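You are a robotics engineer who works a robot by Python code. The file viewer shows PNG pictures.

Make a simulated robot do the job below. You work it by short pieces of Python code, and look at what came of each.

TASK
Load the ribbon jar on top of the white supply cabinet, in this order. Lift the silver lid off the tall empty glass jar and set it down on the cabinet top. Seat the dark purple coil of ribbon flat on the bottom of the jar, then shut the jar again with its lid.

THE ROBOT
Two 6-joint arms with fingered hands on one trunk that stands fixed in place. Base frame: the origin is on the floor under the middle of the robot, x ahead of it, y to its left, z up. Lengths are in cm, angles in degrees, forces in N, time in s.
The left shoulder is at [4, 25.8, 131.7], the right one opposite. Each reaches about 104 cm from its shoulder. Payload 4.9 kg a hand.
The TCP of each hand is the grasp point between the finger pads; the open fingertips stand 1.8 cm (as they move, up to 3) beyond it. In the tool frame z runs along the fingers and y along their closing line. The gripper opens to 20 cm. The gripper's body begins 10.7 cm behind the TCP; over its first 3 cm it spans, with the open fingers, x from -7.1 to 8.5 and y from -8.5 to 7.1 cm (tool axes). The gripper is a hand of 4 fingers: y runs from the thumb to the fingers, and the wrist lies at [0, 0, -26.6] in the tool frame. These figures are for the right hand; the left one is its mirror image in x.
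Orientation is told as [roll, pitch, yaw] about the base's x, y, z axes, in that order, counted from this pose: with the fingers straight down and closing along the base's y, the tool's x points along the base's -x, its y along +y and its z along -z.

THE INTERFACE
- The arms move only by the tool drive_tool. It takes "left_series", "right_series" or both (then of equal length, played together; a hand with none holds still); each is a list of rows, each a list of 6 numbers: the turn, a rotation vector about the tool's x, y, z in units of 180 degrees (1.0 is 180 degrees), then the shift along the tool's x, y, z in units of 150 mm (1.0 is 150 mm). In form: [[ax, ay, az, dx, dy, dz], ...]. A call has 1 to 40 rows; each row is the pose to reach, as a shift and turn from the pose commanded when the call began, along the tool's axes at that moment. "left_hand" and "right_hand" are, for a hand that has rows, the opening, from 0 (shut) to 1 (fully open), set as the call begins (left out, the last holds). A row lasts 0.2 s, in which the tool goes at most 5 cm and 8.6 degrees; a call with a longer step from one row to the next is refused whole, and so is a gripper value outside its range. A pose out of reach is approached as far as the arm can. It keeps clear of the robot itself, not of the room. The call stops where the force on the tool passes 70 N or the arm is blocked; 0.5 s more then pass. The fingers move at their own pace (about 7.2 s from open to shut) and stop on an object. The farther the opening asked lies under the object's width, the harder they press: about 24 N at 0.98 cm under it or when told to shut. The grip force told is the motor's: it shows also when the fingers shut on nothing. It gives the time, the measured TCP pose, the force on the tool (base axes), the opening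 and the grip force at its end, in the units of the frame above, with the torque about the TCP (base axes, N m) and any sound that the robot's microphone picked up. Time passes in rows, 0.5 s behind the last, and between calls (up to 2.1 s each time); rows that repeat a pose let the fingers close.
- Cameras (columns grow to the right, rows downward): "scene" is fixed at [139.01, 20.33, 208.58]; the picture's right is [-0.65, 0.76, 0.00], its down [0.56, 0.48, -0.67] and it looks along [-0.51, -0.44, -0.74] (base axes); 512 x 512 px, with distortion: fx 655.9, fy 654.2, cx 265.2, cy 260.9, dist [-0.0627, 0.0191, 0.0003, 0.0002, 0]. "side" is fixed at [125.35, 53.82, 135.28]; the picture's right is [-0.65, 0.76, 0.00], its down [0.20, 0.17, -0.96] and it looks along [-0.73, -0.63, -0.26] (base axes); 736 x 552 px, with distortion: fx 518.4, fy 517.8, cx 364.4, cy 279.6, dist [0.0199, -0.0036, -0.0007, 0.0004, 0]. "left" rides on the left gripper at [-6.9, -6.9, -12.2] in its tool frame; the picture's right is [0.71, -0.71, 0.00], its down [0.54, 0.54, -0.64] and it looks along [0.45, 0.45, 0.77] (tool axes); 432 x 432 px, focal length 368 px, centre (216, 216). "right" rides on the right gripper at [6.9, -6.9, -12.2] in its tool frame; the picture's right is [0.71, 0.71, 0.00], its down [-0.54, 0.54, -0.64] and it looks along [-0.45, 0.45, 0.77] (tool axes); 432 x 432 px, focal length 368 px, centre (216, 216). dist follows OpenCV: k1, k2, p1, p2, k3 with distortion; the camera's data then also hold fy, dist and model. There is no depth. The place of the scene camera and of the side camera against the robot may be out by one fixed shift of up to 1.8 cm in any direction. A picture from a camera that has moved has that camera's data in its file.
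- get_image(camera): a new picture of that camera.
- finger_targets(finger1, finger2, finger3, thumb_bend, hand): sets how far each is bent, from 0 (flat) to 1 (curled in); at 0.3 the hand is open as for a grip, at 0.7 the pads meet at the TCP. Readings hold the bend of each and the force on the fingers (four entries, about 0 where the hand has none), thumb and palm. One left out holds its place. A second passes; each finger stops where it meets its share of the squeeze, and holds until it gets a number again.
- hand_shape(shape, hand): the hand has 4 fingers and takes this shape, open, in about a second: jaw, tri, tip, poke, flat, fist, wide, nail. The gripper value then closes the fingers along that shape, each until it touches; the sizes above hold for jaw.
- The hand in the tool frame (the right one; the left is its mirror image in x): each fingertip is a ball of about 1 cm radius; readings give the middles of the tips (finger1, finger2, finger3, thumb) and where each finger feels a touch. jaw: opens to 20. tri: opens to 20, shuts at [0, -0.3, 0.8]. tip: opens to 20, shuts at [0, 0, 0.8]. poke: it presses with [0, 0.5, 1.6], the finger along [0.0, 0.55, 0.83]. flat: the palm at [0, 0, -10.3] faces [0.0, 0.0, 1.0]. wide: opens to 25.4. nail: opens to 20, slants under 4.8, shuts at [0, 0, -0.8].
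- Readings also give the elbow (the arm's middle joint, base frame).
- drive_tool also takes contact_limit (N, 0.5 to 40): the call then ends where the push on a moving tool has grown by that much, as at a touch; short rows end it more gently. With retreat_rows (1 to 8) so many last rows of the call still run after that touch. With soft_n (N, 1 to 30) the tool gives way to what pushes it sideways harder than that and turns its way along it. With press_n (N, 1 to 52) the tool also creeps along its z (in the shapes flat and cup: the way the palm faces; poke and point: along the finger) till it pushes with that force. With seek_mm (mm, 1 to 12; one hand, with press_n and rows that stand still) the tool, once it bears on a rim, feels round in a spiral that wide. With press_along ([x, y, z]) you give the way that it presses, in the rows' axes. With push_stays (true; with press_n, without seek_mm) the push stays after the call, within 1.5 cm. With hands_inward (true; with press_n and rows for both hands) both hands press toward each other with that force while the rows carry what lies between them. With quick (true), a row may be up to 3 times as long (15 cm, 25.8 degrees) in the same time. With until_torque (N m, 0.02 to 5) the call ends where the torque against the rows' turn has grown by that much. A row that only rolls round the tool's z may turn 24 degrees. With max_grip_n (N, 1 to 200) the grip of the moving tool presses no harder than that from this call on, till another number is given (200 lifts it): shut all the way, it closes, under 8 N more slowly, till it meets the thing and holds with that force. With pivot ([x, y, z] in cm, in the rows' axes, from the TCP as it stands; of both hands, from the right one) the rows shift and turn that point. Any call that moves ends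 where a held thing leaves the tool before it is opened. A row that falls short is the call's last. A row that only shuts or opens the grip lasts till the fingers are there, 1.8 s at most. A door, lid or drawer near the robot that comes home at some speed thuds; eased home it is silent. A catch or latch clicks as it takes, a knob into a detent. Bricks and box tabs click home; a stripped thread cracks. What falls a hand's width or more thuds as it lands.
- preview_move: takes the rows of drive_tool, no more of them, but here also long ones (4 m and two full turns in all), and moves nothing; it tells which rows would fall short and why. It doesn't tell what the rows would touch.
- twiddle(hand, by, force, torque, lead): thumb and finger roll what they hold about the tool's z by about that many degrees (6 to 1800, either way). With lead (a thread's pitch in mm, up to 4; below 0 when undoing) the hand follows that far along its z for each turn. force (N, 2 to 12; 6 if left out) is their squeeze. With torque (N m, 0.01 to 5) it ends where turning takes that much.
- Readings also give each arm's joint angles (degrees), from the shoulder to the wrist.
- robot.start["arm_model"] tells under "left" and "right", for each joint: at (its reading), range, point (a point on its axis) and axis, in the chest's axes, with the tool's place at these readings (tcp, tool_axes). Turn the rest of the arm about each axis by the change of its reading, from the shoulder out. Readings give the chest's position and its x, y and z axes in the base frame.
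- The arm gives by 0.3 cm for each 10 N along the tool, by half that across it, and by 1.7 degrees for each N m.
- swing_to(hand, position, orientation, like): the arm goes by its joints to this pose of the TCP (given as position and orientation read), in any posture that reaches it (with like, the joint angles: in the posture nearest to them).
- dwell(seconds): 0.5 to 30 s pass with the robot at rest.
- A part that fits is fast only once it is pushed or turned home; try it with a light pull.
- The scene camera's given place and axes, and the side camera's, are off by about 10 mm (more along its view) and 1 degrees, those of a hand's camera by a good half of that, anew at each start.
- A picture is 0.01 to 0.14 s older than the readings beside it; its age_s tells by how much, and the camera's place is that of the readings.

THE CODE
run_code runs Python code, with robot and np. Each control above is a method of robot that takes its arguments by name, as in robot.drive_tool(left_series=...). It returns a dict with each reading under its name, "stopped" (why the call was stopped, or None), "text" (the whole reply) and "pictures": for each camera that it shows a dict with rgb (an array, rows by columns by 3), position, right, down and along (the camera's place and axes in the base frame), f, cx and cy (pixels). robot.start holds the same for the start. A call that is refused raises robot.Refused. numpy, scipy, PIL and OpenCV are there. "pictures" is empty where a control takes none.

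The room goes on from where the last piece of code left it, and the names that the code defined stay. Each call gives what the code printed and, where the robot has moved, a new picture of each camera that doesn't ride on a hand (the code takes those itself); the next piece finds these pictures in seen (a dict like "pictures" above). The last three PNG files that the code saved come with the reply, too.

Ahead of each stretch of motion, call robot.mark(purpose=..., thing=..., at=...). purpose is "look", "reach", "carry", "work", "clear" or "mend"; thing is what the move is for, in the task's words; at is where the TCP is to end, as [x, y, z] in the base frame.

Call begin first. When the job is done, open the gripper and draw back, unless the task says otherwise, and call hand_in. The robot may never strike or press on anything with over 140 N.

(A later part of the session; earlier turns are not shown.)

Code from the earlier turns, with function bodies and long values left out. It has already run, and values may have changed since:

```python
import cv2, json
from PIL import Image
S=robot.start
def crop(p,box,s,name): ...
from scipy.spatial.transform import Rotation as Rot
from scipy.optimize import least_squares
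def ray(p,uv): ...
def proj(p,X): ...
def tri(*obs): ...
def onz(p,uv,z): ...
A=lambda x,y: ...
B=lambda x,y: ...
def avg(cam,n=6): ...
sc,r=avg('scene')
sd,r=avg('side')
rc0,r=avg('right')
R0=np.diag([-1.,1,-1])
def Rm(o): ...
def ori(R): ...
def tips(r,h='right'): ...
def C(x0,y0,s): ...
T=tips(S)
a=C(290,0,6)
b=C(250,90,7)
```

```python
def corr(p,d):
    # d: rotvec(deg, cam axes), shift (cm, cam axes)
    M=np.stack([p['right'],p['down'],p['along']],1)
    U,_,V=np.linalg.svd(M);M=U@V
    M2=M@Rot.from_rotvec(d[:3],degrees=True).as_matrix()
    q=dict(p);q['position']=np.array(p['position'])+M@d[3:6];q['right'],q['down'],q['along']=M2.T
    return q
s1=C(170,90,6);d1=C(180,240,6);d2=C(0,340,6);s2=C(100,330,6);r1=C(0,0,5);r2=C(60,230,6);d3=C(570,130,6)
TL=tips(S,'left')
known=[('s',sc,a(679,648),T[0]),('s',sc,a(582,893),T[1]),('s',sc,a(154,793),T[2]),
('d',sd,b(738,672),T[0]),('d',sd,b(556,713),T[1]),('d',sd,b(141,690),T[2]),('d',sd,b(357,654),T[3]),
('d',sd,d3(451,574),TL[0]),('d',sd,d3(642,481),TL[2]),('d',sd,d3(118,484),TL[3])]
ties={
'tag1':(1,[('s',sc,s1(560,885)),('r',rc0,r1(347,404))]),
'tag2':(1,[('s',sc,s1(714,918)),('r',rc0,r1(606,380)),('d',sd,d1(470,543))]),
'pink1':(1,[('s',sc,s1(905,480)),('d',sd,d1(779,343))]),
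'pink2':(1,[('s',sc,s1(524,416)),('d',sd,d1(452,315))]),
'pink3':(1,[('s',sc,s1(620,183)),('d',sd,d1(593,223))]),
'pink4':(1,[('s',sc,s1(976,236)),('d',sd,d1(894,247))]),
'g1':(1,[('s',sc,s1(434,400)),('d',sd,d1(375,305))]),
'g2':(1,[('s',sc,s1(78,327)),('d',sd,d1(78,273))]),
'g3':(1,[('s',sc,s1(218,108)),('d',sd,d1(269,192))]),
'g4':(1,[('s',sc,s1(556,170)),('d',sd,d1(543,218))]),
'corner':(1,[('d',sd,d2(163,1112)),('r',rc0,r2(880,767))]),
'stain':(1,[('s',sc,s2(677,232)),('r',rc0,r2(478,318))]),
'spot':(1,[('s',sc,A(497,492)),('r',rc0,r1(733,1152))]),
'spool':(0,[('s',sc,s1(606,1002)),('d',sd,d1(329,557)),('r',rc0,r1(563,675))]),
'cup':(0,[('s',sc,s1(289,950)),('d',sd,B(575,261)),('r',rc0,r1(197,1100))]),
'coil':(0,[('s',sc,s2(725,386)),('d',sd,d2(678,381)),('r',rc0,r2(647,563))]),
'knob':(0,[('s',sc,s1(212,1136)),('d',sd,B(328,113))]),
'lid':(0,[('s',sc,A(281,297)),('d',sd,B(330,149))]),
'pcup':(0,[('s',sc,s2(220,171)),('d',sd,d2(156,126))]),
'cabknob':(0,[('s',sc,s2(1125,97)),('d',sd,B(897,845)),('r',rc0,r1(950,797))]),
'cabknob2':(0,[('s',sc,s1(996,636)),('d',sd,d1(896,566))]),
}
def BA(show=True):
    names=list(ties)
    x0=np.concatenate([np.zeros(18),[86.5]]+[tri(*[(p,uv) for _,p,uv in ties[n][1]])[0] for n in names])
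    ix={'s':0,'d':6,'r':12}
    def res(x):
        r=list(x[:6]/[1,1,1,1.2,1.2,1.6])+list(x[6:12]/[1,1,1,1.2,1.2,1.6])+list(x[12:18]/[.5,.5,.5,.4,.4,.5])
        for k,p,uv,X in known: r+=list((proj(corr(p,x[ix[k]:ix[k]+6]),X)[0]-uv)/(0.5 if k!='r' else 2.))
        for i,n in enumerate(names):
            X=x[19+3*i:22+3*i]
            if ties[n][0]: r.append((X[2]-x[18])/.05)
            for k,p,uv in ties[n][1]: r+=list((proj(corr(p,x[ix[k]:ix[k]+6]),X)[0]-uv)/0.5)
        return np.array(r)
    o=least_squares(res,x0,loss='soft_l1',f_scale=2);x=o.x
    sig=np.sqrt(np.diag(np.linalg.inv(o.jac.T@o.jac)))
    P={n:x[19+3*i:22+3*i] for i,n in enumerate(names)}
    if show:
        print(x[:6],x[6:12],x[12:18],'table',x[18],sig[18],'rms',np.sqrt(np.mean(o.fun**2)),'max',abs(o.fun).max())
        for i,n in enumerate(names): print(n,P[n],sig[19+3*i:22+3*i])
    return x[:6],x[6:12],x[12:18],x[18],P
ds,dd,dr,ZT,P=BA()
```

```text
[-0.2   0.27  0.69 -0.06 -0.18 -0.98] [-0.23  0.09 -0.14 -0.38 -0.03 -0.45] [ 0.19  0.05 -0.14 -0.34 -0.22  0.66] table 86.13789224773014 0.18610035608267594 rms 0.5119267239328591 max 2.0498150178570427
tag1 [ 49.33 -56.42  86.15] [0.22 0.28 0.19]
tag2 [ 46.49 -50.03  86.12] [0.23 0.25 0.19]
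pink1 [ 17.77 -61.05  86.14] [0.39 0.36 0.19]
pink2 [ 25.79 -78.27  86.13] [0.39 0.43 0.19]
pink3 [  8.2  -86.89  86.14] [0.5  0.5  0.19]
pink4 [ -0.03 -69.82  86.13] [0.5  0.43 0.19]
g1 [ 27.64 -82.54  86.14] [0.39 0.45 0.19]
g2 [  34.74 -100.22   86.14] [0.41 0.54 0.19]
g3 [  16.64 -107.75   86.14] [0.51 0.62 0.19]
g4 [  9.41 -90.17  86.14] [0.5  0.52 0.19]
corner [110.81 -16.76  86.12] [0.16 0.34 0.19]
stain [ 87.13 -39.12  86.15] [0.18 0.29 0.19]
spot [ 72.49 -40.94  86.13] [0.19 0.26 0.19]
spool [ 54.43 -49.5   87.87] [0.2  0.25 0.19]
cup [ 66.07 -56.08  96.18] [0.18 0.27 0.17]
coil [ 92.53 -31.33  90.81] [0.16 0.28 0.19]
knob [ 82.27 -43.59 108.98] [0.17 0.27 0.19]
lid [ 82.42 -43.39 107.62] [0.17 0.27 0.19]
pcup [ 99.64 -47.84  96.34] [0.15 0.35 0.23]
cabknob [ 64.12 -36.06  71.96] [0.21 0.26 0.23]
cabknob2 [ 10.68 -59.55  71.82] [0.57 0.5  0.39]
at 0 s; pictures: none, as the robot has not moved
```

```python
def circ(c,r,n=90,R=np.eye(3)):
    t=np.linspace(0,2*np.pi,n);return np.array(c)+(np.stack([np.cos(t),np.sin(t),0*t],1)*r)@R.T
def overlay(p,box,s,curves,name,gam=1.):
    im=np.array(Image.fromarray(p['rgb']).crop(box).resize(((box[2]-box[0])*s,(box[3]-box[1])*s),Image.BICUBIC))
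    if gam!=1: im=(255*(im/255.)**gam).astype(np.uint8)
    cols=[(255,0,0),(0,255,0),(0,0,255),(255,255,0),(0,255,255),(255,0,255)]
    for i,c in enumerate(curves):
        uv=(proj(p,c)-box[:2]+.5)*s-.5
        for u in uv: 
            if abs(u).max()<1e5: cv2.circle(im,(int(round(u[0])),int(round(u[1]))),1,cols[i%6],-1)
    Image.fromarray(im).save(name)
SC=corr(sc,ds);SD=corr(sd,dd);RC0=corr(rc0,dr)
J=np.array([82.4,-43.42]);K=P['coil'][:2]
cur=[circ([*J,107.6],5.45),circ([*J,106.0],5.45),circ([*J,86.5],6.2),circ([*J,103.5],6.2),circ([*K,90.8],3.9),circ([*K,89.6],4.9),circ([*K,87.3],4.9),circ([*J,109],1.1,30)]
overlay(SC,(165,255,265,435),7,cur,'a.png');overlay(SD,(70,265,190,450),7,cur,'b.png');overlay(RC0,(60,230,220,400),6,cur,'c.png')
```

```text
at 0 s; pictures: a.png, b.png, c.png
```

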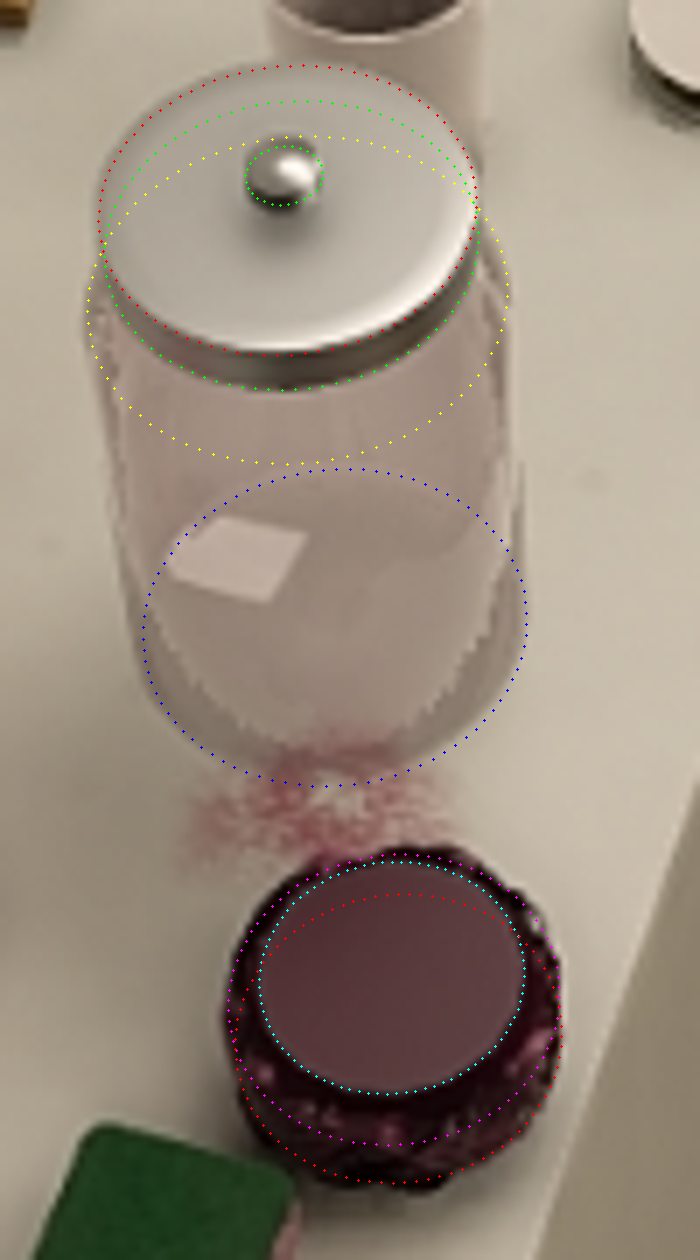

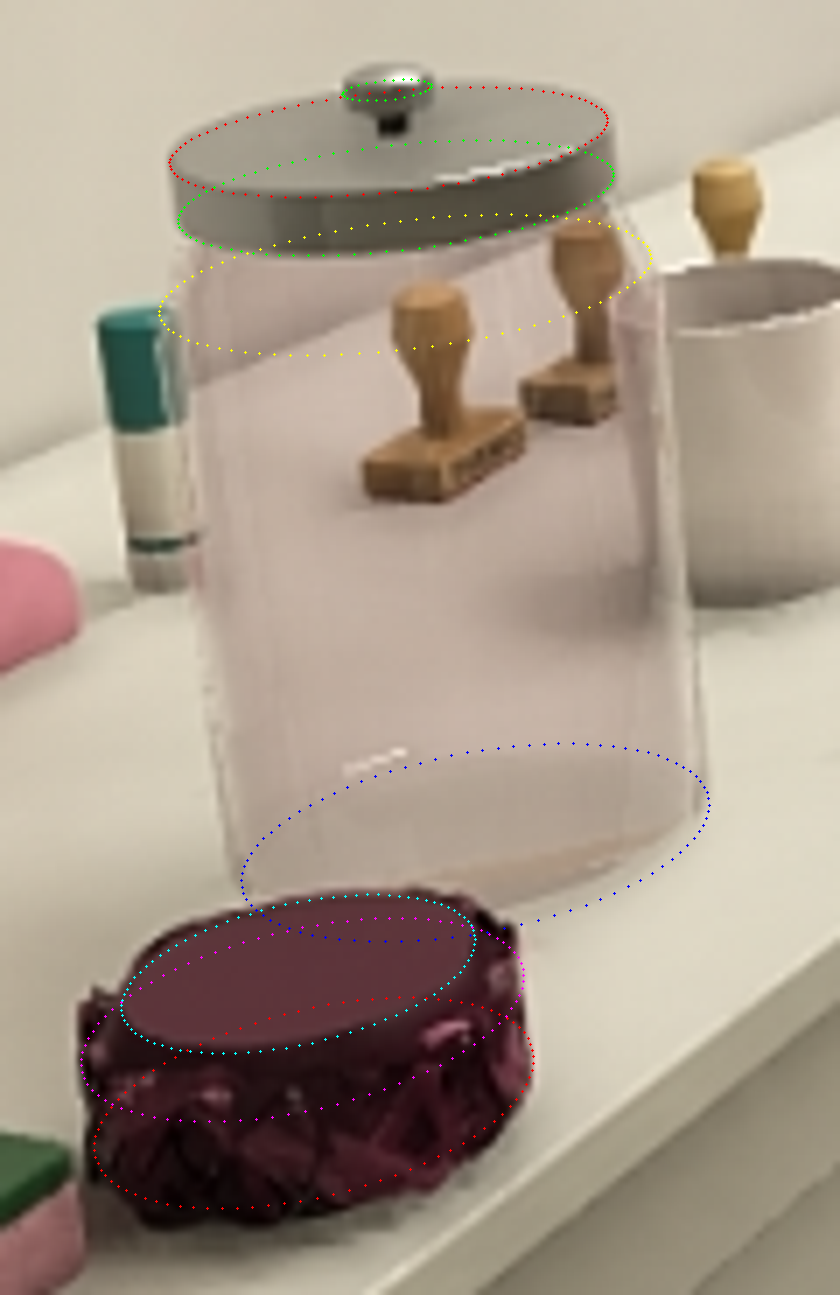

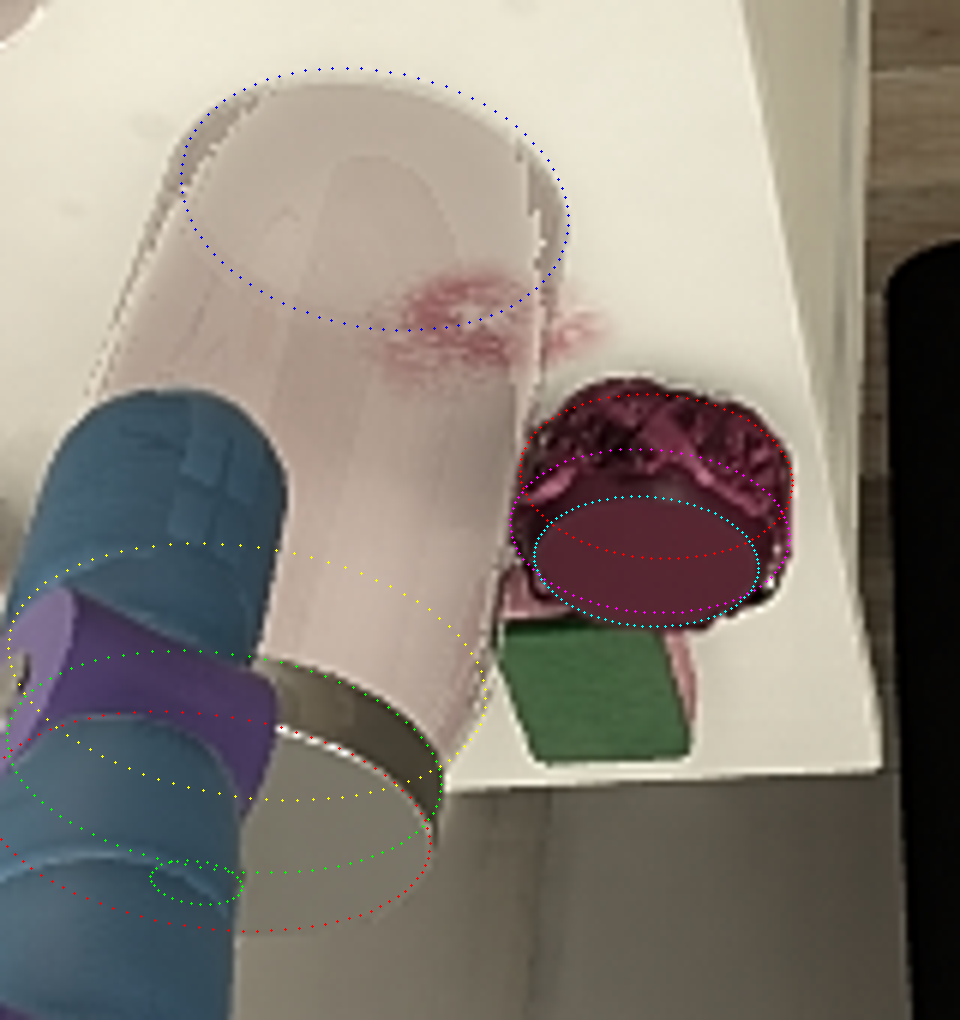

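```python
AM=S['arm_model']['right'];CH=np.array(S['chest position'])
def fk(q,allp=False):
    R=np.eye(3);t=np.zeros(3);pts=[]
    for i in range(7):
        ax=np.array(AM['axis'][i]);p=np.array(AM['point'][i]);pts.append(R@p+t+CH)
        if np.linalg.norm(ax)<.5: continue
        Ri=Rot.from_rotvec(ax/np.linalg.norm(ax)*(q[i]-AM['at'][i]),degrees=True).as_matrix()
        t=t+R@(p-Ri@p);R=R@Ri
    out=(R@np.array(AM['tcp'])+t+CH,R@np.array(AM['tool_axes']).T)
    return out+(np.array(pts),) if allp else out
idx=[0,1,3,4,5,6];lo=np.array(AM['range'])[idx,0];hi=np.array(AM['range'])[idx,1]
def ik(p,R,q0):
    def f(x):
        q=np.zeros(7);q[idx]=x;pp,RR=fk(q)
        return np.r_[pp-p,20*Rot.from_matrix(RR@R.T).as_rotvec()]
    o=least_squares(f,np.clip(np.array(q0,float)[idx],lo+.1,hi-.1),bounds=(lo,hi));q=np.zeros(7);q[idx]=o.x
    return q,np.linalg.norm(o.fun)
def allik(p,R,n=25):
    out=[];rng=np.random.default_rng(0)
    for i in range(n):
        q0=np.zeros(7);q0[idx]=rng.uniform(lo,hi);q,e=ik(p,R,q0)
        if e<.05 and not any(abs(q-o).max()<2 for o in out): out.append(q)
    return out
def Rt(tilt,az,yaw):
    # hand yawed by yaw, then leaned so that fingers point towards azimuth az
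    ax=np.array([np.sin(np.radians(az)),-np.cos(np.radians(az)),0])
    return Rot.from_rotvec(ax*tilt,degrees=True).as_matrix()@Rm([0,0,yaw])
for e in (2,10,15,20,30,40):
    q=np.array([80,10,0,e,0,0,0.]);print(e,np.linalg.norm(fk(q,1)[2][5]-fk(q,1)[2][1]))
for tilt in (7,10):
  for yaw in (-58,-13,32):
    R=Rt(tilt,-13,yaw);p=np.array([*J,108.9])-1.3*R[:,2]
    print(tilt,yaw,R[:,2],allik(p,R))
for yaw in (-30,150):
    R=Rt(40,-30,yaw);p=np.array([*K,89.4])-1.8*R[:,2];print('coil',yaw,allik(p,R))
xs=np.arange(40,125,.1);ys=np.arange(-10,-85,-.1)
G=np.stack(list(np.meshgrid(xs,ys))+[np.full((len(ys),len(xs)),ZT)],-1)
uv=proj(SC,G.reshape(-1,3)).reshape(len(ys),len(xs),2).astype(np.float32)
im=cv2.remap(SC['rgb'],uv[...,0],uv[...,1],cv2.INTER_CUBIC)
for x in range(40,125,10): cv2.line(im,((x-40)*10,0),((x-40)*10,750),(0,0,255),1);cv2.putText(im,str(x),((x-40)*10+2,12),0,.45,(255,255,0))
for y in range(-10,-85,-10): cv2.line(im,(0,(-10-y)*10),(850,(-10-y)*10),(0,0,255),1);cv2.putText(im,str(y),(2,(-10-y)*10-2),0,.45,(255,255,0))
Image.fromarray(im).save('a.png')
```

```text
2 77.20622885449636
10 77.38138046678687
15 77.29957898705078
20 77.0707826362047
30 76.17423264024501
40 74.6985754236709
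7 -58 [ 0.12 -0.03 -0.99] [array([ 83.39,  12.78,   0.  ,  19.52, 141.47, 118.33,  95.66]), array([  83.39,   12.79,    0.  ,   19.51,   41.38, -118.32,   -4.42])]
7 -13 [ 0.12 -0.03 -0.99] [array([ 83.39,  12.78,   0.  ,  19.52, 141.47, 118.33,  50.66]), array([  83.39,   12.79,    0.  ,   19.51,   41.38, -118.32,  -49.42])]
7 32 [ 0.12 -0.03 -0.99] [array([ 83.39,  12.78,   0.  ,  19.52, 141.47, 118.33,   5.66]), array([  83.39,   12.79,    0.  ,   19.51,   41.38, -118.32,  -94.42])]
10 -58 [ 0.17 -0.04 -0.98] [array([ 75.59,  13.2 ,   0.  ,  34.05, 139.74, 124.39,  92.83]), array([  75.59,   13.21,    0.  ,   34.05,   46.71, -124.38,   -0.2 ])]
10 -13 [ 0.17 -0.04 -0.98] [array([ 75.59,  13.2 ,   0.  ,  34.05, 139.74, 124.39,  47.83]), array([  75.59,   13.21,    0.  ,   34.05,   46.71, -124.38,  -45.2 ])]
10 32 [ 0.17 -0.04 -0.98] [array([ 75.59,  13.2 ,   0.  ,  34.05, 139.74, 124.39,   2.83]), array([  75.59,   13.21,    0.  ,   34.05,   46.71, -124.38,  -90.2 ])]
coil -30 [array([ 56.74,  -2.89,   0.  ,  33.82, 135.82,  67.7 , 110.81]), array([ 56.74,  -2.89,   0.  ,  33.82,  -7.09, -67.7 , -32.1 ])]
coil 150 [array([ 56.74,  -2.89,   0.  ,  33.82, 135.82,  67.7 , -69.19]), array([ 56.74,  -2.89,   0.  ,  33.82,  -7.09, -67.7 , 147.9 ])]
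at 0 s; pictures: a.png
```

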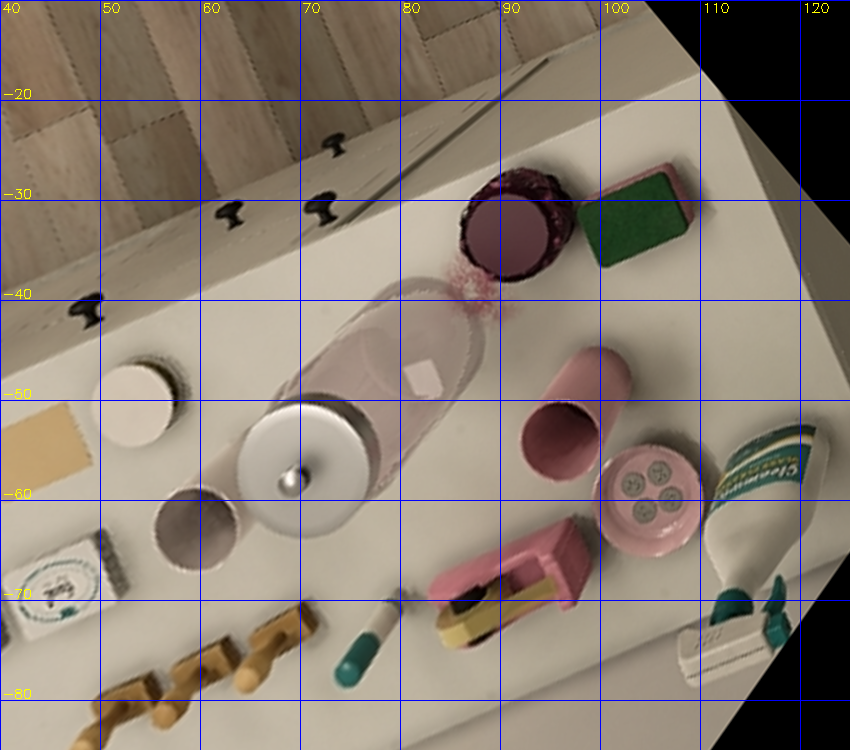

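```python
q0=np.array(S['right_joint angles'])
RL=Rt(9,-13,-58)
pre=np.array([78.5,-42.5,118.])
sols=allik(pre,RL);print(sols,ori(RL))
for q1 in sols:
    print(q1)
    for s in np.linspace(0,1,11):
        p,R,pts=fk(q0+(q1-q0)*s,1);print(round(s,1),p,R[:,2],'elbow',pts[3],'wrist',pts[5])
def rows_from(p0,Ra,poses):
    return [list(map(float,np.r_[Rot.from_matrix(Ra.T@R).as_rotvec()/np.pi,Ra.T@(p-p0)/15])) for p,R in poses]
pv=robot.preview_move(right_series=rows_from(np.array(S['right_position']),Rm(S['right_orientation']),[(pre,RL)]))
print(pv['text'])
```

```text
[array([ 75.05,  13.62,   0.  ,  47.31, 121.62, 150.41,  74.73]), array([  75.05,   13.62,    0.  ,   47.3 ,   65.95, -150.41,   19.06])] [  6.39  -6.35 -58.35]
[ 75.05  13.62   0.    47.31 121.62 150.41  74.73]
0.0 [ 35.15 -40.05 123.87] [ 0.  0. -1.] elbow [  3.   -62.01 141.49] wrist [ 35.12 -40.06 150.44]
0.1 [ 32.38 -32.49 130.12] [-0.17  0.48 -0.86] elbow [  5.08 -63.02 136.34] wrist [ 36.8  -45.35 152.95]
0.2 [ 28.73 -29.71 141.11] [-0.37  0.79 -0.49] elbow [  8.09 -63.1  131.59] wrist [ 38.59 -50.66 154.15]
0.3 [ 24.69 -34.46 152.84] [-0.61  0.79 -0.05] elbow [ 11.86 -62.24 127.48] wrist [ 40.88 -55.49 154.05]
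0.4 [ 22.13 -46.33 160.6 ] [-0.82  0.49  0.29] elbow [ 16.19 -60.48 124.21] wrist [ 43.98 -59.32 152.85]
0.5 [ 23.53 -61.74 161.19] [-0.92 -0.    0.39] elbow [ 20.86 -57.85 121.91] wrist [ 48.02 -61.67 150.91]
0.6 [ 30.55 -75.19 154.31] [-0.84 -0.49  0.21] elbow [ 25.59 -54.42 120.66] wrist [ 52.98 -62.12 148.66]
0.7 [ 42.79 -81.38 142.55] [-0.59 -0.79 -0.15] elbow [ 30.11 -50.27 120.48] wrist [ 58.59 -60.39 146.56]
0.8 [ 57.56 -77.28 130.14] [-0.26 -0.79 -0.56] elbow [ 34.16 -45.51 121.31] wrist [ 64.42 -56.34 144.99]
0.9 [ 70.73 -63.19 121.15] [ 0.03 -0.5  -0.87] elbow [ 37.48 -40.26 123.04] wrist [ 69.91 -49.99 144.19]
1.0 [ 78.5 -42.5 118. ] [ 0.15 -0.04 -0.99] elbow [ 39.89 -34.64 125.51] wrist [ 74.45 -41.56 144.24]
[  75.05   13.62    0.     47.3    65.95 -150.41   19.06]
0.0 [ 35.15 -40.05 123.87] [ 0.  0. -1.] elbow [  3.   -62.01 141.49] wrist [ 35.12 -40.06 150.44]
0.1 [ 45.86 -34.32 130.54] [ 0.34  0.42 -0.84] elbow [  5.08 -63.02 136.34] wrist [ 36.8  -45.35 152.95]
0.2 [ 54.17 -31.65 144.07] [ 0.59  0.72 -0.38] elbow [  8.09 -63.1  131.59] wrist [ 38.59 -50.66 154.15]
0.3 [ 59.01 -36.99 159.95] [0.68 0.7  0.22] elbow [ 11.86 -62.24 127.48] wrist [ 40.88 -55.49 154.05]
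0.4 [ 61.84 -50.71 170.53] [0.67 0.32 0.67] elbow [ 16.19 -60.48 124.21] wrist [ 43.98 -59.32 152.85]
0.5 [ 65.43 -67.22 170.2 ] [ 0.66 -0.21  0.73] elbow [ 20.86 -57.85 121.91] wrist [ 48.03 -61.67 150.91]
0.6 [ 71.23 -78.29 159.2 ] [ 0.69 -0.61  0.4 ] elbow [ 25.59 -54.42 120.66] wrist [ 52.98 -62.12 148.66]
0.7 [ 77.7  -78.53 143.19] [ 0.72 -0.68 -0.13] elbow [ 30.11 -50.27 120.48] wrist [ 58.59 -60.39 146.56]
0.8 [ 81.64 -68.79 129.04] [ 0.65 -0.47 -0.6 ] elbow [ 34.16 -45.51 121.31] wrist [ 64.42 -56.34 144.99]
0.9 [ 81.34 -54.82 120.7 ] [ 0.43 -0.18 -0.88] elbow [ 37.48 -40.26 123.04] wrist [ 69.91 -49.99 144.19]
1.0 [ 78.5 -42.5 118. ] [ 0.15 -0.04 -0.99] elbow [ 39.89 -34.64 125.51] wrist [ 74.45 -41.56 144.24]
right hand would fall short: row 1 (row 1: joint 2 at its end (1 is at the shoulder); short by 27.9 cm and 22.0 degrees; another posture of the arm reaches the last pose)
right fingertips at the last pose, as now bent (base frame): [[72.9, -33.4, 115.9], [87.8, -36.8, 118.3], [84.3, -51.8, 118.3], [69.4, -48.4, 115.9]]
at 0 s; pictures: scene, side
```

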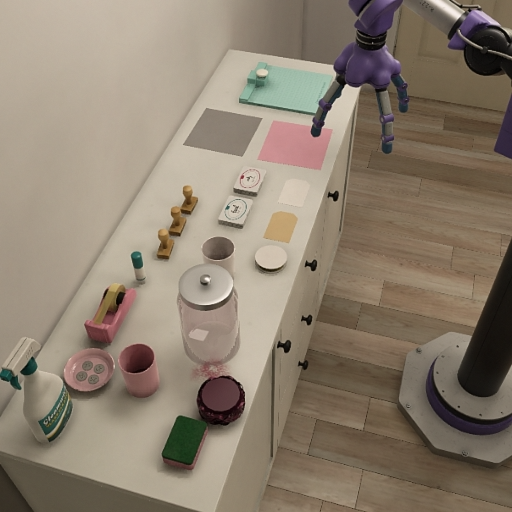

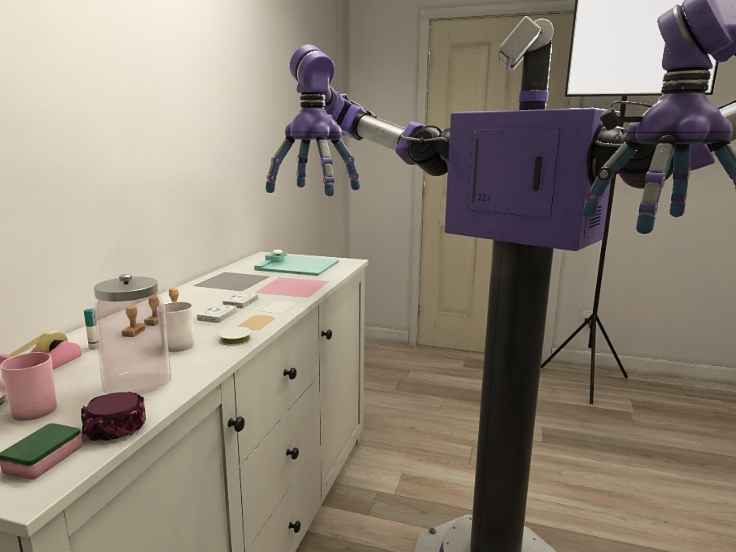

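```python
pre=np.array([81.2,-43.15,114.5]);qpre,e=ik(pre,RL,[75,13,0,40,50,-130,0]);print(qpre,e)
def jpath(qa,qb,n=12): return [fk(qa+(qb-qa)*s,1) for s in np.linspace(0,1,n)]
def cost(x):
    qb=np.zeros(7);qb[idx]=x
    Ps=jpath(q0,qb)+jpath(qb,qpre)
    p=np.array([a_[0] for a_ in Ps]);L=np.linalg.norm(np.diff(p,axis=0),axis=1).sum()
    ang=sum(Rot.from_matrix(Ps[i][1].T@Ps[i+1][1]).magnitude() for i in range(len(Ps)-1))
    pen=np.sum(np.maximum(0,122-p[:17,2])**2)
    return L+12*ang+pen*.2
from scipy.optimize import minimize
o=minimize(cost,[20,50,110,-10,-30,30],bounds=[(-20,100),(5,70),(30,135),(-100,100),(-90,-28),(-150,150)],method='L-BFGS-B',options={'maxiter':40})
qb=np.zeros(7);qb[idx]=o.x;print(qb,o.fun)
for p,R,pts in jpath(q0,qb,8)+jpath(qb,qpre,8): print(p,R[:,2],R[:,1],'elbow',pts[3],'wrist',pts[5])
```

```text
[  78.5    13.18    0.     35.06   51.28 -132.45    4.79] 4.7993720764859684e-14
[  23.89    5.      0.     91.26 -100.    -28.     56.3 ] 163.7384939169784
[ 35.15 -40.05 123.87] [ 0.  0. -1.] [0.44 0.9  0.  ] elbow [  3.   -62.01 141.49] wrist [ 35.12 -40.06 150.44]
[ 47.04 -36.63 123.79] [ 0.32  0.27 -0.91] [0.09 0.95 0.31] elbow [  6.91 -63.18 133.2 ] wrist [ 38.51 -43.73 147.93]
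[ 57.61 -33.16 126.66] [ 0.58  0.5  -0.65] [-0.23  0.86  0.46] elbow [ 10.77 -62.07 124.89] wrist [ 42.29 -46.49 143.8 ]
[ 66.22 -31.66 131.05] [ 0.75  0.6  -0.27] [-0.45  0.76  0.46] elbow [ 14.34 -58.75 117.04] wrist [ 46.31 -47.71 138.26]
[ 72.72 -32.83 134.72] [0.84 0.53 0.11] [-0.52  0.75  0.41] elbow [ 17.41 -53.42 110.16] wrist [ 50.35 -46.86 131.74]
[ 77.14 -35.84 135.64] [0.87 0.29 0.41] [-0.45  0.8   0.39] elbow [ 19.8  -46.4  104.65] wrist [ 54.12 -43.56 124.86]
[ 79.49 -38.72 132.86] [ 0.84 -0.04  0.55] [-0.25  0.86  0.45] elbow [ 21.38 -38.13 100.86] wrist [ 57.27 -37.68 118.34]
[ 79.67 -39.36 127.  ] [ 0.76 -0.38  0.53] [0.04 0.84 0.54] elbow [ 22.05 -29.11  99.04] wrist [ 59.46 -29.32 112.98]
[ 79.67 -39.36 127.  ] [ 0.76 -0.38  0.53] [0.04 0.84 0.54] elbow [ 22.05 -29.11  99.04] wrist [ 59.46 -29.32 112.98]
[ 82.12 -46.88 125.98] [ 0.69 -0.61  0.39] [0.21 0.68 0.7 ] elbow [ 26.28 -29.87 101.85] wrist [ 63.72 -30.72 115.68]
[ 84.15 -52.73 122.51] [ 0.63 -0.77  0.13] [0.41 0.47 0.78] elbow [ 30.07 -30.62 105.22] wrist [ 67.51 -32.32 118.95]
[ 85.46 -55.7  117.86] [ 0.55 -0.81 -0.18] [0.61 0.25 0.75] elbow [ 33.34 -31.37 109.07] wrist [ 70.76 -34.1  122.71]
[ 85.84 -55.41 113.63] [ 0.47 -0.73 -0.5 ] [0.8  0.11 0.59] elbow [ 36.04 -32.13 113.34] wrist [ 73.4  -36.03 126.87]
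[ 85.18 -52.41 111.26] [ 0.37 -0.54 -0.76] [0.92 0.11 0.37] elbow [ 38.12 -32.87 117.92] wrist [ 75.36 -38.05 131.34]
[ 83.56 -47.87 111.55] [ 0.26 -0.29 -0.92] [0.95 0.27 0.18] elbow [ 39.53 -33.62 122.72] wrist [ 76.61 -40.13 136.  ]
[ 81.2  -43.15 114.5 ] [ 0.15 -0.04 -0.99] [0.84 0.53 0.11] elbow [ 40.26 -34.36 127.66] wrist [ 77.15 -42.21 140.74]
at 0 s; pictures: none, as the robot has not moved
```

```python
def dev(p):
    d=p[-1]-p[0];t=np.clip((p-p[0])@d/(d@d),0,1);return np.linalg.norm(p-p[0]-t[:,None]*d,axis=1).max()
def lerp(pa,Ra,pb,Rb,n):
    w=Rot.from_matrix(Rb@Ra.T).as_rotvec()
    return [(pa+(pb-pa)*s,Rot.from_rotvec(w*s).as_matrix()@Ra) for s in np.linspace(0,1,n+1)[1:]]
def track(q,poses):
    Q=[];E=[]
    for p,R in poses:
        q,e=ik(p,R,q);Q.append(q);E.append(e)
    return np.array(Q),np.array(E)
best=[]
for j1 in (5,15,25,35):
 for j2 in (15,30,45):
  for j4 in (80,95,110):
   for j5 in (-60,-30,0):
    for j6 in (-30,-50):
     q=np.array([j1,j2,0,j4,j5,j6,0.]);p,R=fk(q)
     w=Rot.from_matrix(R.T@RL).as_quat();tw=np.degrees(2*np.arctan2(w[2],w[3]));q[6]=(tw+180)%360-180
     Ps=jpath(q0,q);p=np.array([a_[0] for a_ in Ps])
     if p[:,2].min()<119 or p[-1,0]>70: continue
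     L=np.linalg.norm(np.diff(p,axis=0),axis=1).sum()+np.linalg.norm(pre-p[-1])
     ang=sum(Rot.from_matrix(Ps[i][1].T@Ps[i+1][1]).magnitude() for i in range(len(Ps)-1))+Rot.from_matrix(Ps[-1][1].T@RL).magnitude()
     best.append((L+12*ang,L,np.degrees(ang),dev(p),q,p[-1],Ps[-1][1][:,2]))
best.sort(key=lambda b_:b_[0])
for b_ in best[:25]: print(np.array(b_[:4]),*b_[4:])
```

```text
[152.22  91.8  288.49  19.54] [ 15.    45.     0.   110.   -60.   -30.    65.05] [ 69.71 -49.55 140.5 ] [ 0.77 -0.18  0.61]
[154.81  90.46 307.24  25.38] [  5.    30.     0.   110.   -60.   -50.    35.11] [ 66.76 -53.39 124.09] [ 0.72 -0.53  0.45]
[156.6   93.68 300.4   23.91] [  5.    45.     0.   110.   -60.   -50.    55.02] [ 66.1  -55.83 131.63] [ 0.71 -0.42  0.57]
[157.54  96.48 291.54  27.18] [  5.    45.     0.   110.   -30.   -50.    32.09] [ 69.58 -57.62 123.12] [ 0.84 -0.48  0.25]
[161.96  93.3  327.84  25.02] [ 15.    15.     0.   110.   -60.   -50.    10.51] [ 68.86 -49.07 128.65] [ 0.67 -0.61  0.42]
[161.97 101.81 287.25  25.9 ] [  5.    45.     0.    95.   -60.   -50.    54.35] [ 68.23 -66.85 120.76] [ 0.71 -0.56  0.43]
[166.74  98.75 324.66  24.57] [ 15.    30.     0.   110.   -60.   -50.    25.95] [ 67.13 -53.39 135.1 ] [ 0.63 -0.53  0.56]
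[167.14 100.86 316.49  19.75] [ 25.    30.     0.   110.   -60.   -30.    37.15] [ 69.66 -46.54 146.48] [ 0.68 -0.27  0.68]
[170.68 106.53 306.3   19.77] [ 25.    45.     0.   110.   -60.   -30.    60.22] [ 67.19 -49.55 151.78] [ 0.65 -0.18  0.74]
[170.71 106.87 304.83  25.28] [ 15.    45.     0.    95.   -60.   -50.    45.06] [ 69.15 -66.85 132.08] [ 0.63 -0.56  0.55]
[171.55 104.73 319.04  23.72] [ 15.    45.     0.   110.   -60.   -50.    45.83] [ 65.17 -55.83 142.41] [ 0.6  -0.42  0.68]
[176.33 104.11 344.82  23.68] [ 25.    15.     0.   110.   -60.   -50.     0.49] [ 68.4  -49.07 139.96] [ 0.59 -0.61  0.53]
[181.82 120.47 292.94  28.  ] [ 15.    45.     0.    80.   -60.   -50.    44.46] [ 69.16 -77.7  120.84] [ 0.6  -0.69  0.4 ]
[182.78 110.84 343.46  24.04] [ 25.   30.    0.  110.  -60.  -50.   14.5] [ 65.58 -53.39 146.01] [ 0.52 -0.53  0.67]
[183.01 111.18 342.96  18.99] [ 35.    15.     0.   110.   -60.   -30.     8.94] [ 68.88 -42.12 153.68] [ 0.6  -0.35  0.72]
[183.76 115.95 323.77  26.26] [ 25.    45.     0.   110.   -30.   -50.    18.12] [ 68.56 -57.62 146.06] [ 0.7  -0.48  0.52]
[184.44 116.65 323.64  24.81] [ 25.    45.     0.    95.   -60.   -50.    33.56] [ 68.1  -66.85 143.38] [ 0.52 -0.56  0.65]
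[186.33 116.1  335.33  19.9 ] [ 35.    30.     0.   110.   -60.   -30.    28.79] [ 66.09 -46.54 157.66] [ 0.55 -0.27  0.79]
[188.1  120.96 320.59  21.93] [ 35.    45.     0.   110.   -30.   -30.    29.82] [ 67.38 -50.14 158.67] [ 0.69 -0.2   0.7 ]
[189.36 118.29 339.35  23.88] [ 25.    45.     0.   110.   -60.   -50.    33.62] [ 62.38 -55.83 152.87] [ 0.47 -0.42  0.78]
[190.63 122.51 325.27  20.39] [ 35.    45.     0.   110.   -60.   -30.    53.34] [ 62.74 -49.55 162.44] [ 0.51 -0.18  0.84]
[192.93 121.08 343.02  25.51] [ 35.   30.    0.  110.  -30.  -50.   -3.1] [ 69.52 -52.85 150.72] [ 0.68 -0.51  0.53]
[193.33 117.27 363.15  22.9 ] [ 35.    15.     0.   110.   -60.   -50.   -11.71] [ 65.99 -49.07 151.01] [ 0.49 -0.61  0.62]
[200.95 132.23 328.1   26.44] [ 35.    45.     0.    80.   -60.   -50.    20.53] [ 68.95 -77.7  143.78] [ 0.43 -0.69  0.59]
[201.04 124.79 364.09  23.94] [ 35.    30.     0.   110.   -60.   -50.    -0.11] [ 62.16 -53.39 156.49] [ 0.4  -0.53  0.75]
at 0 s; pictures: none, as the robot has not moved
```

```python
Rb=Rt(42,-15,-58);pb=np.array([76.,-43,126.]);qb,e=ik(pb,Rb,[50,20,0,80,30,-90,0]);print(qb,e)
def cost(x):
    qa=np.zeros(7);qa[idx]=x
    Ps=jpath(q0,qa,8)+jpath(qa,qb,8)
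    p=np.array([a_[0] for a_ in Ps]);L=np.linalg.norm(np.diff(p,axis=0),axis=1).sum()
    ang=sum(Rot.from_matrix(Ps[i][1].T@Ps[i+1][1]).magnitude() for i in range(len(Ps)-1))
    return L+12*ang+.2*np.sum(np.maximum(0,124-p[:,2])**2)
o=minimize(cost,[10,60,125,-60,-15,60],bounds=[(5,50),(25,75),(80,130),(-107,40),(-60,-12),(0,110)],method='L-BFGS-B',options={'maxiter':40})
qa=np.zeros(7);qa[idx]=o.x;print(qa,o.fun)
for p,R,pts in jpath(q0,qa,8)+jpath(qa,qb,8): print(p,R[:,2],'lowtip',round(p[2]-11*abs(R[2,:2]).max()-1.8,1),'elbow',pts[3],'wrist',pts[5])
print(track(qb,lerp(pb,Rb,pre,RL,6)))
```

```text
[  54.66   18.91    0.     92.74   58.99 -134.79   12.5 ] 6.358103277111811e-14
[ 11.34  25.     0.   109.42 -33.7  -12.    33.31] 144.47814975378517
[ 35.15 -40.05 123.87] [ 0.  0. -1.] lowtip 122.1 elbow [  3.   -62.01 141.49] wrist [ 35.12 -40.06 150.44]
[ 41.76 -33.15 122.53] [ 0.15  0.34 -0.93] lowtip 116.9 elbow [  6.22 -63.13 134.82] wrist [ 37.84 -42.15 147.22]
[ 47.62 -26.08 124.57] [ 0.27  0.66 -0.7 ] lowtip 116.4 elbow [  9.01 -62.79 127.88] wrist [ 40.55 -43.69 143.17]
[ 53.04 -21.52 129.4 ] [ 0.37  0.86 -0.34] lowtip 119.9 elbow [ 11.24 -61.01 120.95] wrist [ 43.13 -44.48 138.37]
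[ 58.53 -21.3  134.77] [0.49 0.87 0.07] lowtip 124.0 elbow [ 12.84 -57.86 114.34] wrist [ 45.45 -44.35 133.  ]
[ 64.3  -25.43 137.57] [0.64 0.67 0.39] lowtip 127.6 elbow [ 13.8  -53.45 108.33] wrist [ 47.41 -43.17 127.26]
[ 69.88 -32.   135.15] [0.79 0.33 0.52] lowtip 126.4 elbow [ 14.12 -47.97 103.2 ] wrist [ 48.92 -40.84 121.42]
[ 74.19 -37.79 126.57] [ 0.91 -0.02  0.41] lowtip 116.1 elbow [ 13.86 -41.63  99.18] wrist [ 49.91 -37.34 115.78]
[ 74.19 -37.79 126.57] [ 0.91 -0.02  0.41] lowtip 116.1 elbow [ 13.86 -41.63  99.18] wrist [ 49.91 -37.34 115.78]
[ 76.97 -43.6  126.97] [ 0.93 -0.22  0.29] lowtip 115.5 elbow [ 17.38 -41.11 100.21] wrist [ 52.22 -37.63 119.37]
[ 78.91 -47.35 125.92] [ 0.93 -0.36  0.1 ] lowtip 113.9 elbow [ 20.79 -40.59 101.63] wrist [ 54.24 -37.87 123.24]
[ 80.03 -48.82 124.32] [ 0.91 -0.4  -0.11] lowtip 112.3 elbow [ 24.04 -40.07 103.42] wrist [ 55.92 -38.07 127.36]
[ 80.25 -48.33 123.05] [ 0.87 -0.38 -0.33] lowtip 111.7 elbow [ 27.1  -39.55 105.58] wrist [ 57.25 -38.22 131.71]
[ 79.53 -46.6  122.74] [ 0.8  -0.31 -0.51] lowtip 112.6 elbow [ 29.92 -39.02 108.07] wrist [ 58.19 -38.33 136.24]
[ 77.99 -44.56 123.71] [ 0.73 -0.23 -0.65] lowtip 115.1 elbow [ 32.46 -38.49 110.87] wrist [ 58.72 -38.39 140.93]
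[ 76. -43. 126.] [ 0.65 -0.17 -0.74] lowtip 118.8 elbow [ 34.69 -37.95 113.95] wrist [ 58.83 -38.4  145.75]
(array([[  57.14,   17.75,    0.  ,   86.57,   60.66, -138.06,   13.72],
       [  59.87,   16.69,    0.  ,   79.65,   61.71, -140.51,   14.48],
       [  62.97,   15.72,    0.  ,   71.77,   61.87, -141.84,   14.48],
       [  66.65,   14.83,    0.  ,   62.57,   60.74, -141.65,   13.36],
       [  71.35,   13.99,    0.  ,   51.21,   57.71, -139.19,   10.55],
       [  78.5 ,   13.18,    0.  ,   35.06,   51.28, -132.45,    4.79]]), array([0., 0., 0., 0., 0., 0.]))
at 0 s; pictures: none, as the robot has not moved
```

```python
for qa in ([8,40,0,122,-20,-20,32],[10,45,0,122,-30,-20,42],[12,45,0,120,-20,-20,35],[10,35,0,118,-25,-20,30]):
    qa=np.array(qa,float);Ps=jpath(q0,qa,12);p=np.array([a_[0] for a_ in Ps]);print(qa,dev(p),p[:,2].min(),p[-1],Ps[-1][1][:,2],ori(Ps[-1][1]))
qa=np.array([12,45,0,120,-20,-20,35.]);pa,Ra=fk(qa)
def bez(ps,Ra,Rb,n,sr=lambda s:s):
    w=Rot.from_matrix(Rb@Ra.T).as_rotvec();out=[]
    for s in np.linspace(0,1,n+1)[1:]:
        q=np.array(ps,float)
        while len(q)>1:q=q[:-1]*(1-s)+q[1:]*s
        out.append((q[0],Rot.from_rotvec(w*sr(s)).as_matrix()@Ra))
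    return out
po=bez([pa,[80,-43,133],pre],Ra,RL,24);Q,E=track(qa,po)
for (p,R),q,e in zip(po,Q,E): print(p,R[:,2],round(p[2]-11*abs(R[2,:2]).max()-1.8,1),q,round(e,2))
```

```text
[  8.  40.   0. 122. -20. -20.  32.] 20.718266162413904 122.40406223177334 [ 68.37 -35.9  133.91] [0.9  0.08 0.42] [ 120.5   -33.51 -102.82]
[ 10.  45.   0. 122. -30. -20.  42.] 19.49921206071205 122.55603915177659 [ 67.52 -36.88 138.22] [0.87 0.09 0.49] [ 127.3   -35.96 -108.1 ]
[ 12.  45.   0. 120. -20. -20.  35.] 20.436263391528872 122.79912178225567 [ 69.03 -37.96 137.98] [0.89 0.08 0.46] [ 123.76  -34.89 -105.54]
[ 10.  35.   0. 118. -25. -20.  30.] 20.96823255878798 122.57837766809351 [ 70.39 -38.08 132.68] [0.9  0.   0.43] [ 121.16  -33.83 -108.3 ]
[ 69.93 -38.37 137.54] [0.92 0.08 0.38] 127.9 [ 13.51  46.21   0.   120.17  -3.88 -24.2   23.4 ] 0.0
[ 70.79 -38.77 137.06] [0.95 0.07 0.31] 127.1 [ 15.37  46.84   0.   120.06   9.   -29.24  15.08] 0.0
[ 71.62 -39.15 136.52] [0.97 0.06 0.24] 126.4 [ 17.57  46.84   0.   119.67  19.5  -34.98   9.04] 0.0
[ 72.42 -39.51 135.95] [0.99 0.05 0.16] 125.6 [ 20.07  46.22   0.   118.97  28.13 -41.32   4.66] 0.0
[ 73.18 -39.85 135.32] [1.   0.05 0.08] 124.9 [ 22.84  45.04   0.   117.98  35.22 -48.17   1.58] 0.0
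[ 73.9  -40.18 134.65] [1.   0.04 0.  ] 124.1 [ 25.79  43.41   0.   116.68  41.01 -55.4   -0.45] 0.0
[ 74.6  -40.49 133.93] [ 1.    0.03 -0.08] 123.4 [ 28.85  41.43   0.   115.08  45.71 -62.85  -1.63] 0.0
[ 75.26 -40.78 133.16] [ 0.99  0.03 -0.15] 122.7 [ 31.96  39.24   0.   113.18  49.53 -70.37  -2.15] 0.0
[ 75.88 -41.05 132.34] [ 0.97  0.02 -0.23] 122.0 [ 35.07  36.94   0.   110.98  52.61 -77.8   -2.13] 0.0
[ 76.48 -41.31 131.48] [ 0.95  0.01 -0.31] 121.3 [ 38.12  34.61   0.   108.51  55.11 -85.03  -1.71] 0.0
[ 77.03 -41.55 130.58] [ 0.92  0.01 -0.38] 120.6 [ 41.1   32.32   0.   105.76  57.14 -91.97  -0.99] 0.0
[ 77.56 -41.78 129.62] [ 0.89  0.   -0.45] 119.9 [ 43.98  30.11   0.   102.73  58.78 -98.55  -0.03] 0.0
[ 78.05 -41.99 128.62] [ 0.85 -0.01 -0.52] 119.3 [  46.76   28.02    0.     99.43   60.1  -104.74    1.1 ] 0.0
[ 78.5  -42.18 127.57] [ 0.81 -0.01 -0.59] 118.6 [  49.43   26.06    0.     95.86   61.16 -110.5     2.34] 0.0
[ 78.93 -42.35 126.47] [ 0.76 -0.02 -0.65] 117.9 [  52.02   24.23    0.     92.02   61.97 -115.81    3.64] 0.0
[ 79.31 -42.51 125.33] [ 0.71 -0.02 -0.71] 117.3 [  54.54   22.55    0.     87.88   62.56 -120.65    4.95] 0.0
[ 79.67 -42.65 124.14] [ 0.65 -0.02 -0.76] 116.6 [  57.01   20.99    0.     83.44   62.92 -124.98    6.22] 0.0
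[ 79.99 -42.77 122.91] [ 0.59 -0.03 -0.81] 115.9 [  59.46   19.57    0.     78.65   63.01 -128.78    7.38] 0.0
[ 80.28 -42.88 121.62] [ 0.52 -0.03 -0.85] 115.2 [  61.93   18.27    0.     73.47   62.78 -131.98    8.35] 0.0
[ 80.53 -42.96 120.29] [ 0.45 -0.03 -0.89] 114.5 [  64.48   17.08    0.     67.82   62.15 -134.48    9.03] 0.0
[ 80.75 -43.04 118.91] [ 0.38 -0.03 -0.92] 113.8 [  67.18   15.98    0.     61.55   60.97 -136.14    9.28] 0.0
[ 80.93 -43.09 117.49] [ 0.31 -0.03 -0.95] 113.1 [  70.18   14.98    0.     54.44   59.05 -136.72    8.9 ] 0.0
[ 81.08 -43.13 116.02] [ 0.23 -0.04 -0.97] 112.3 [  73.73   14.05    0.     46.03   56.06 -135.81    7.6 ] 0.0
[ 81.2  -43.15 114.5 ] [ 0.15 -0.04 -0.99] 111.5 [  78.5    13.18    0.     35.06   51.28 -132.45    4.79] 0.0
at 0 s; pictures: none, as the robot has not moved
```

```python
qa=np.array([10,45,0,122,-35,-20,46.]);pa,Ra=fk(qa)
print(dev(np.array([a_[0] for a_ in jpath(q0,qa,30)])))
robot.mark(purpose='reach',thing='silver lid',at=[82.2,-43.4,110.2])
try:
    r=robot.swing_to(hand='right',position=list(map(float,pa)),orientation=list(map(float,ori(Ra))),like=list(map(float,qa)))
    print(r['text']);cmd=(pa,Ra)
except robot.Refused as e: print('refused',e)
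```

```text
19.098591188882878
refused it found no way there; nothing moved
at 0 s; pictures: scene, side
```

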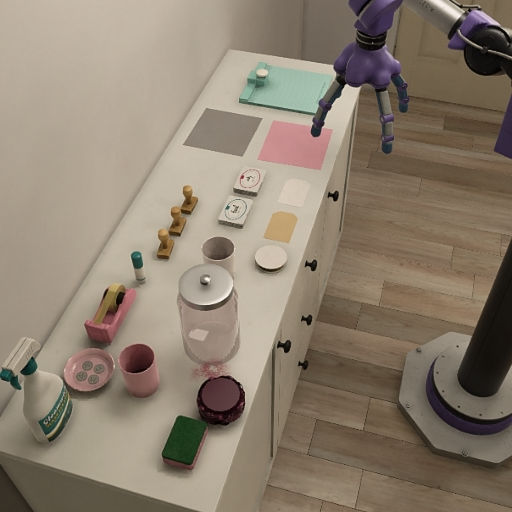

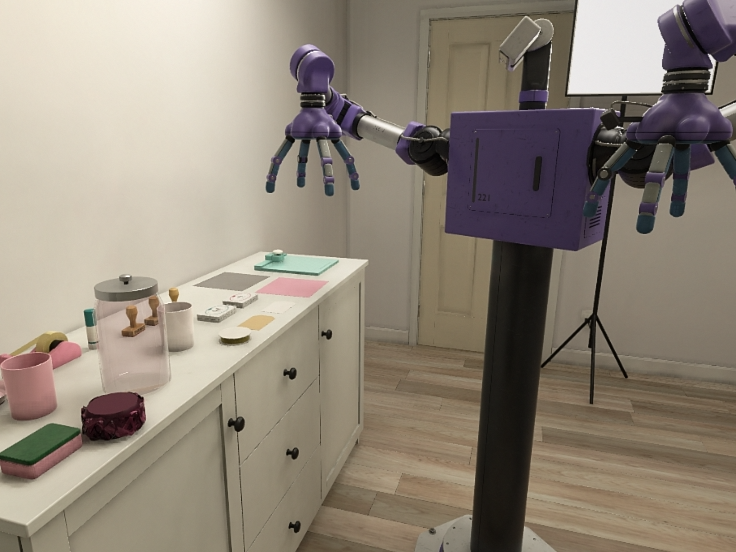

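```python
for qa in ([10,45,0,122,-35,-20,46],[10,45,0,122,-70,-20,75],[15,45,0,115,-60,-20,65],[15,50,0,115,-80,-20,85],[20,35,0,110,-70,-25,60],[20,60,0,110,-80,-20,85],[15,55,0,115,-100,20,110],[15,45,0,115,-100,-20,100]):
    qa=np.array(qa,float);Ps=jpath(q0,qa,20);p=np.array([a_[0] for a_ in Ps]);w=np.array([a_[2][5] for a_ in Ps])
    print(qa,round(dev(p),1),round(dev(w),1),p[:,2].min().round(1),min(a_[0][2]-11*abs(a_[1][2,:2]).max() for a_ in Ps).round(1),p[-1],Ps[-1][1][:,2])
qa=np.array([10,45,0,122,-35,-20,46.]);print(allik(*fk(qa)))
print(robot.preview_move(right_series=rows_from(np.array(S['right_position']),Rm(S['right_orientation']),[fk(qa)]))['text'])
```

```text
[ 10.  45.   0. 122. -35. -20.  46.] 19.1 2.8 122.4 118.2 [ 67.19 -37.02 138.81] [0.85 0.09 0.51]
[ 10.  45.   0. 122. -70. -20.  75.] 16.4 2.8 122.2 118.4 [ 64.37 -36.42 142.58] [0.75 0.11 0.65]
[ 15.  45.   0. 115. -60. -20.  65.] 17.3 3.4 123.0 119.4 [ 68.48 -42.08 142.67] [0.78 0.01 0.62]
[ 15.  50.   0. 115. -80. -20.  85.] 15.3 3.0 123.0 119.7 [ 66.48 -41.16 145.78] [0.72 0.1  0.68]
[ 20.  35.   0. 110. -70. -25.  60.] 17.8 4.8 123.3 120.3 [ 69.7  -45.41 143.53] [ 0.71 -0.16  0.68]
[ 20.  60.   0. 110. -80. -20.  85.] 15.4 2.7 123.6 121.1 [ 66.76 -46.04 151.81] [0.71 0.11 0.69]
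[  15.   55.    0.  115. -100.   20.  110.] 6.7 2.6 122.5 118.4 [ 69.47 -32.3  134.63] [0.85 0.48 0.2 ]
[  15.   45.    0.  115. -100.  -20.  100.] 14.0 3.4 123.0 119.2 [ 65.3  -38.96 145.73] [0.67 0.13 0.74]
[array([ 10.,  45.,   0., 122., -35., -20.,  46.]), array([  10.  ,   44.99,    0.  ,  122.  ,  134.94,   19.99, -144.11]), array([-28.27, 135.01,   0.  , 122.  , 107.7 ,  98.18, -91.62]), array([-28.27, 135.02,   0.  , 122.  , -12.3 , -98.19, 148.38])]
right hand would fall short: row 1 (row 1: the arm can't take that pose from this posture; short by 34.0 cm and 117.0 degrees; another posture of the arm reaches the last pose)
right fingertips at the last pose, as now bent (base frame): [[70.9, -28.7, 132.7], [63.1, -30.0, 146.0], [64.9, -45.3, 145.5], [72.7, -44.1, 132.2]]
at 0 s; pictures: scene, side
```

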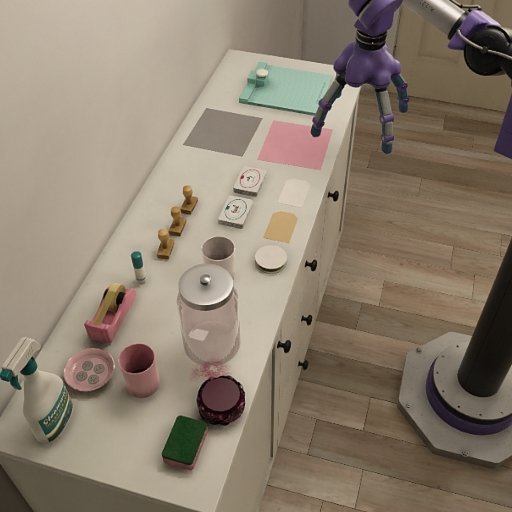

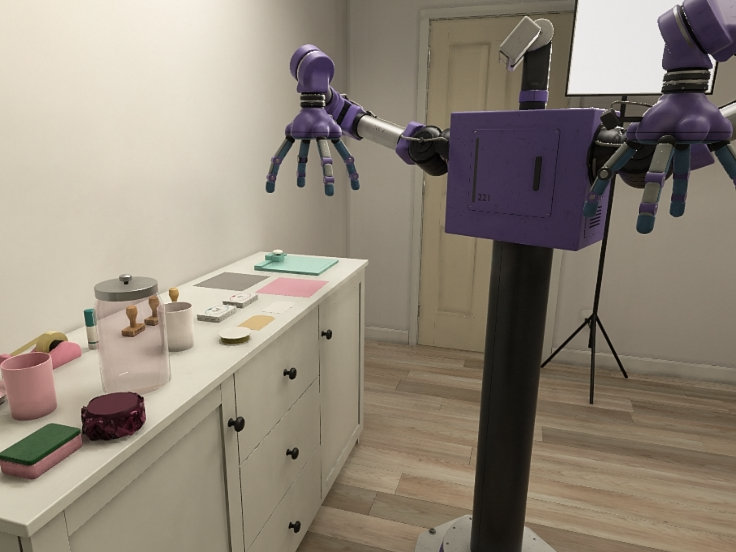

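```python
robot.mark(purpose='reach',thing='silver lid',at=[82.2,-43.4,110.2])
for qa in ([12,45,0,118,-60,-15,66],[12,45,0,116,-85,-12,88],[14,50,0,118,-80,15,90],[18,60,0,118,-100,25,110]):
    qa=np.array(qa,float);pa,Ra=fk(qa)
    try:
        r=robot.swing_to(hand='right',position=list(map(float,pa)),orientation=list(map(float,ori(Ra))),like=list(map(float,qa)))
        print(qa,pa,ori(Ra));print(r['text']);cmd=(pa,Ra);break
    except robot.Refused as e: print('refused',qa,e)
```

```text
refused [ 12.  45.   0. 118. -60. -15.  66.] it found no way there; nothing moved
refused [ 12.  45.   0. 116. -85. -12.  88.] it found no way there; nothing moved
refused [ 14.  50.   0. 118. -80.  15.  90.] it found no way there; nothing moved
refused [  18.   60.    0.  118. -100.   25.  110.] it found no way there; nothing moved
at 0 s; pictures: scene, side
```

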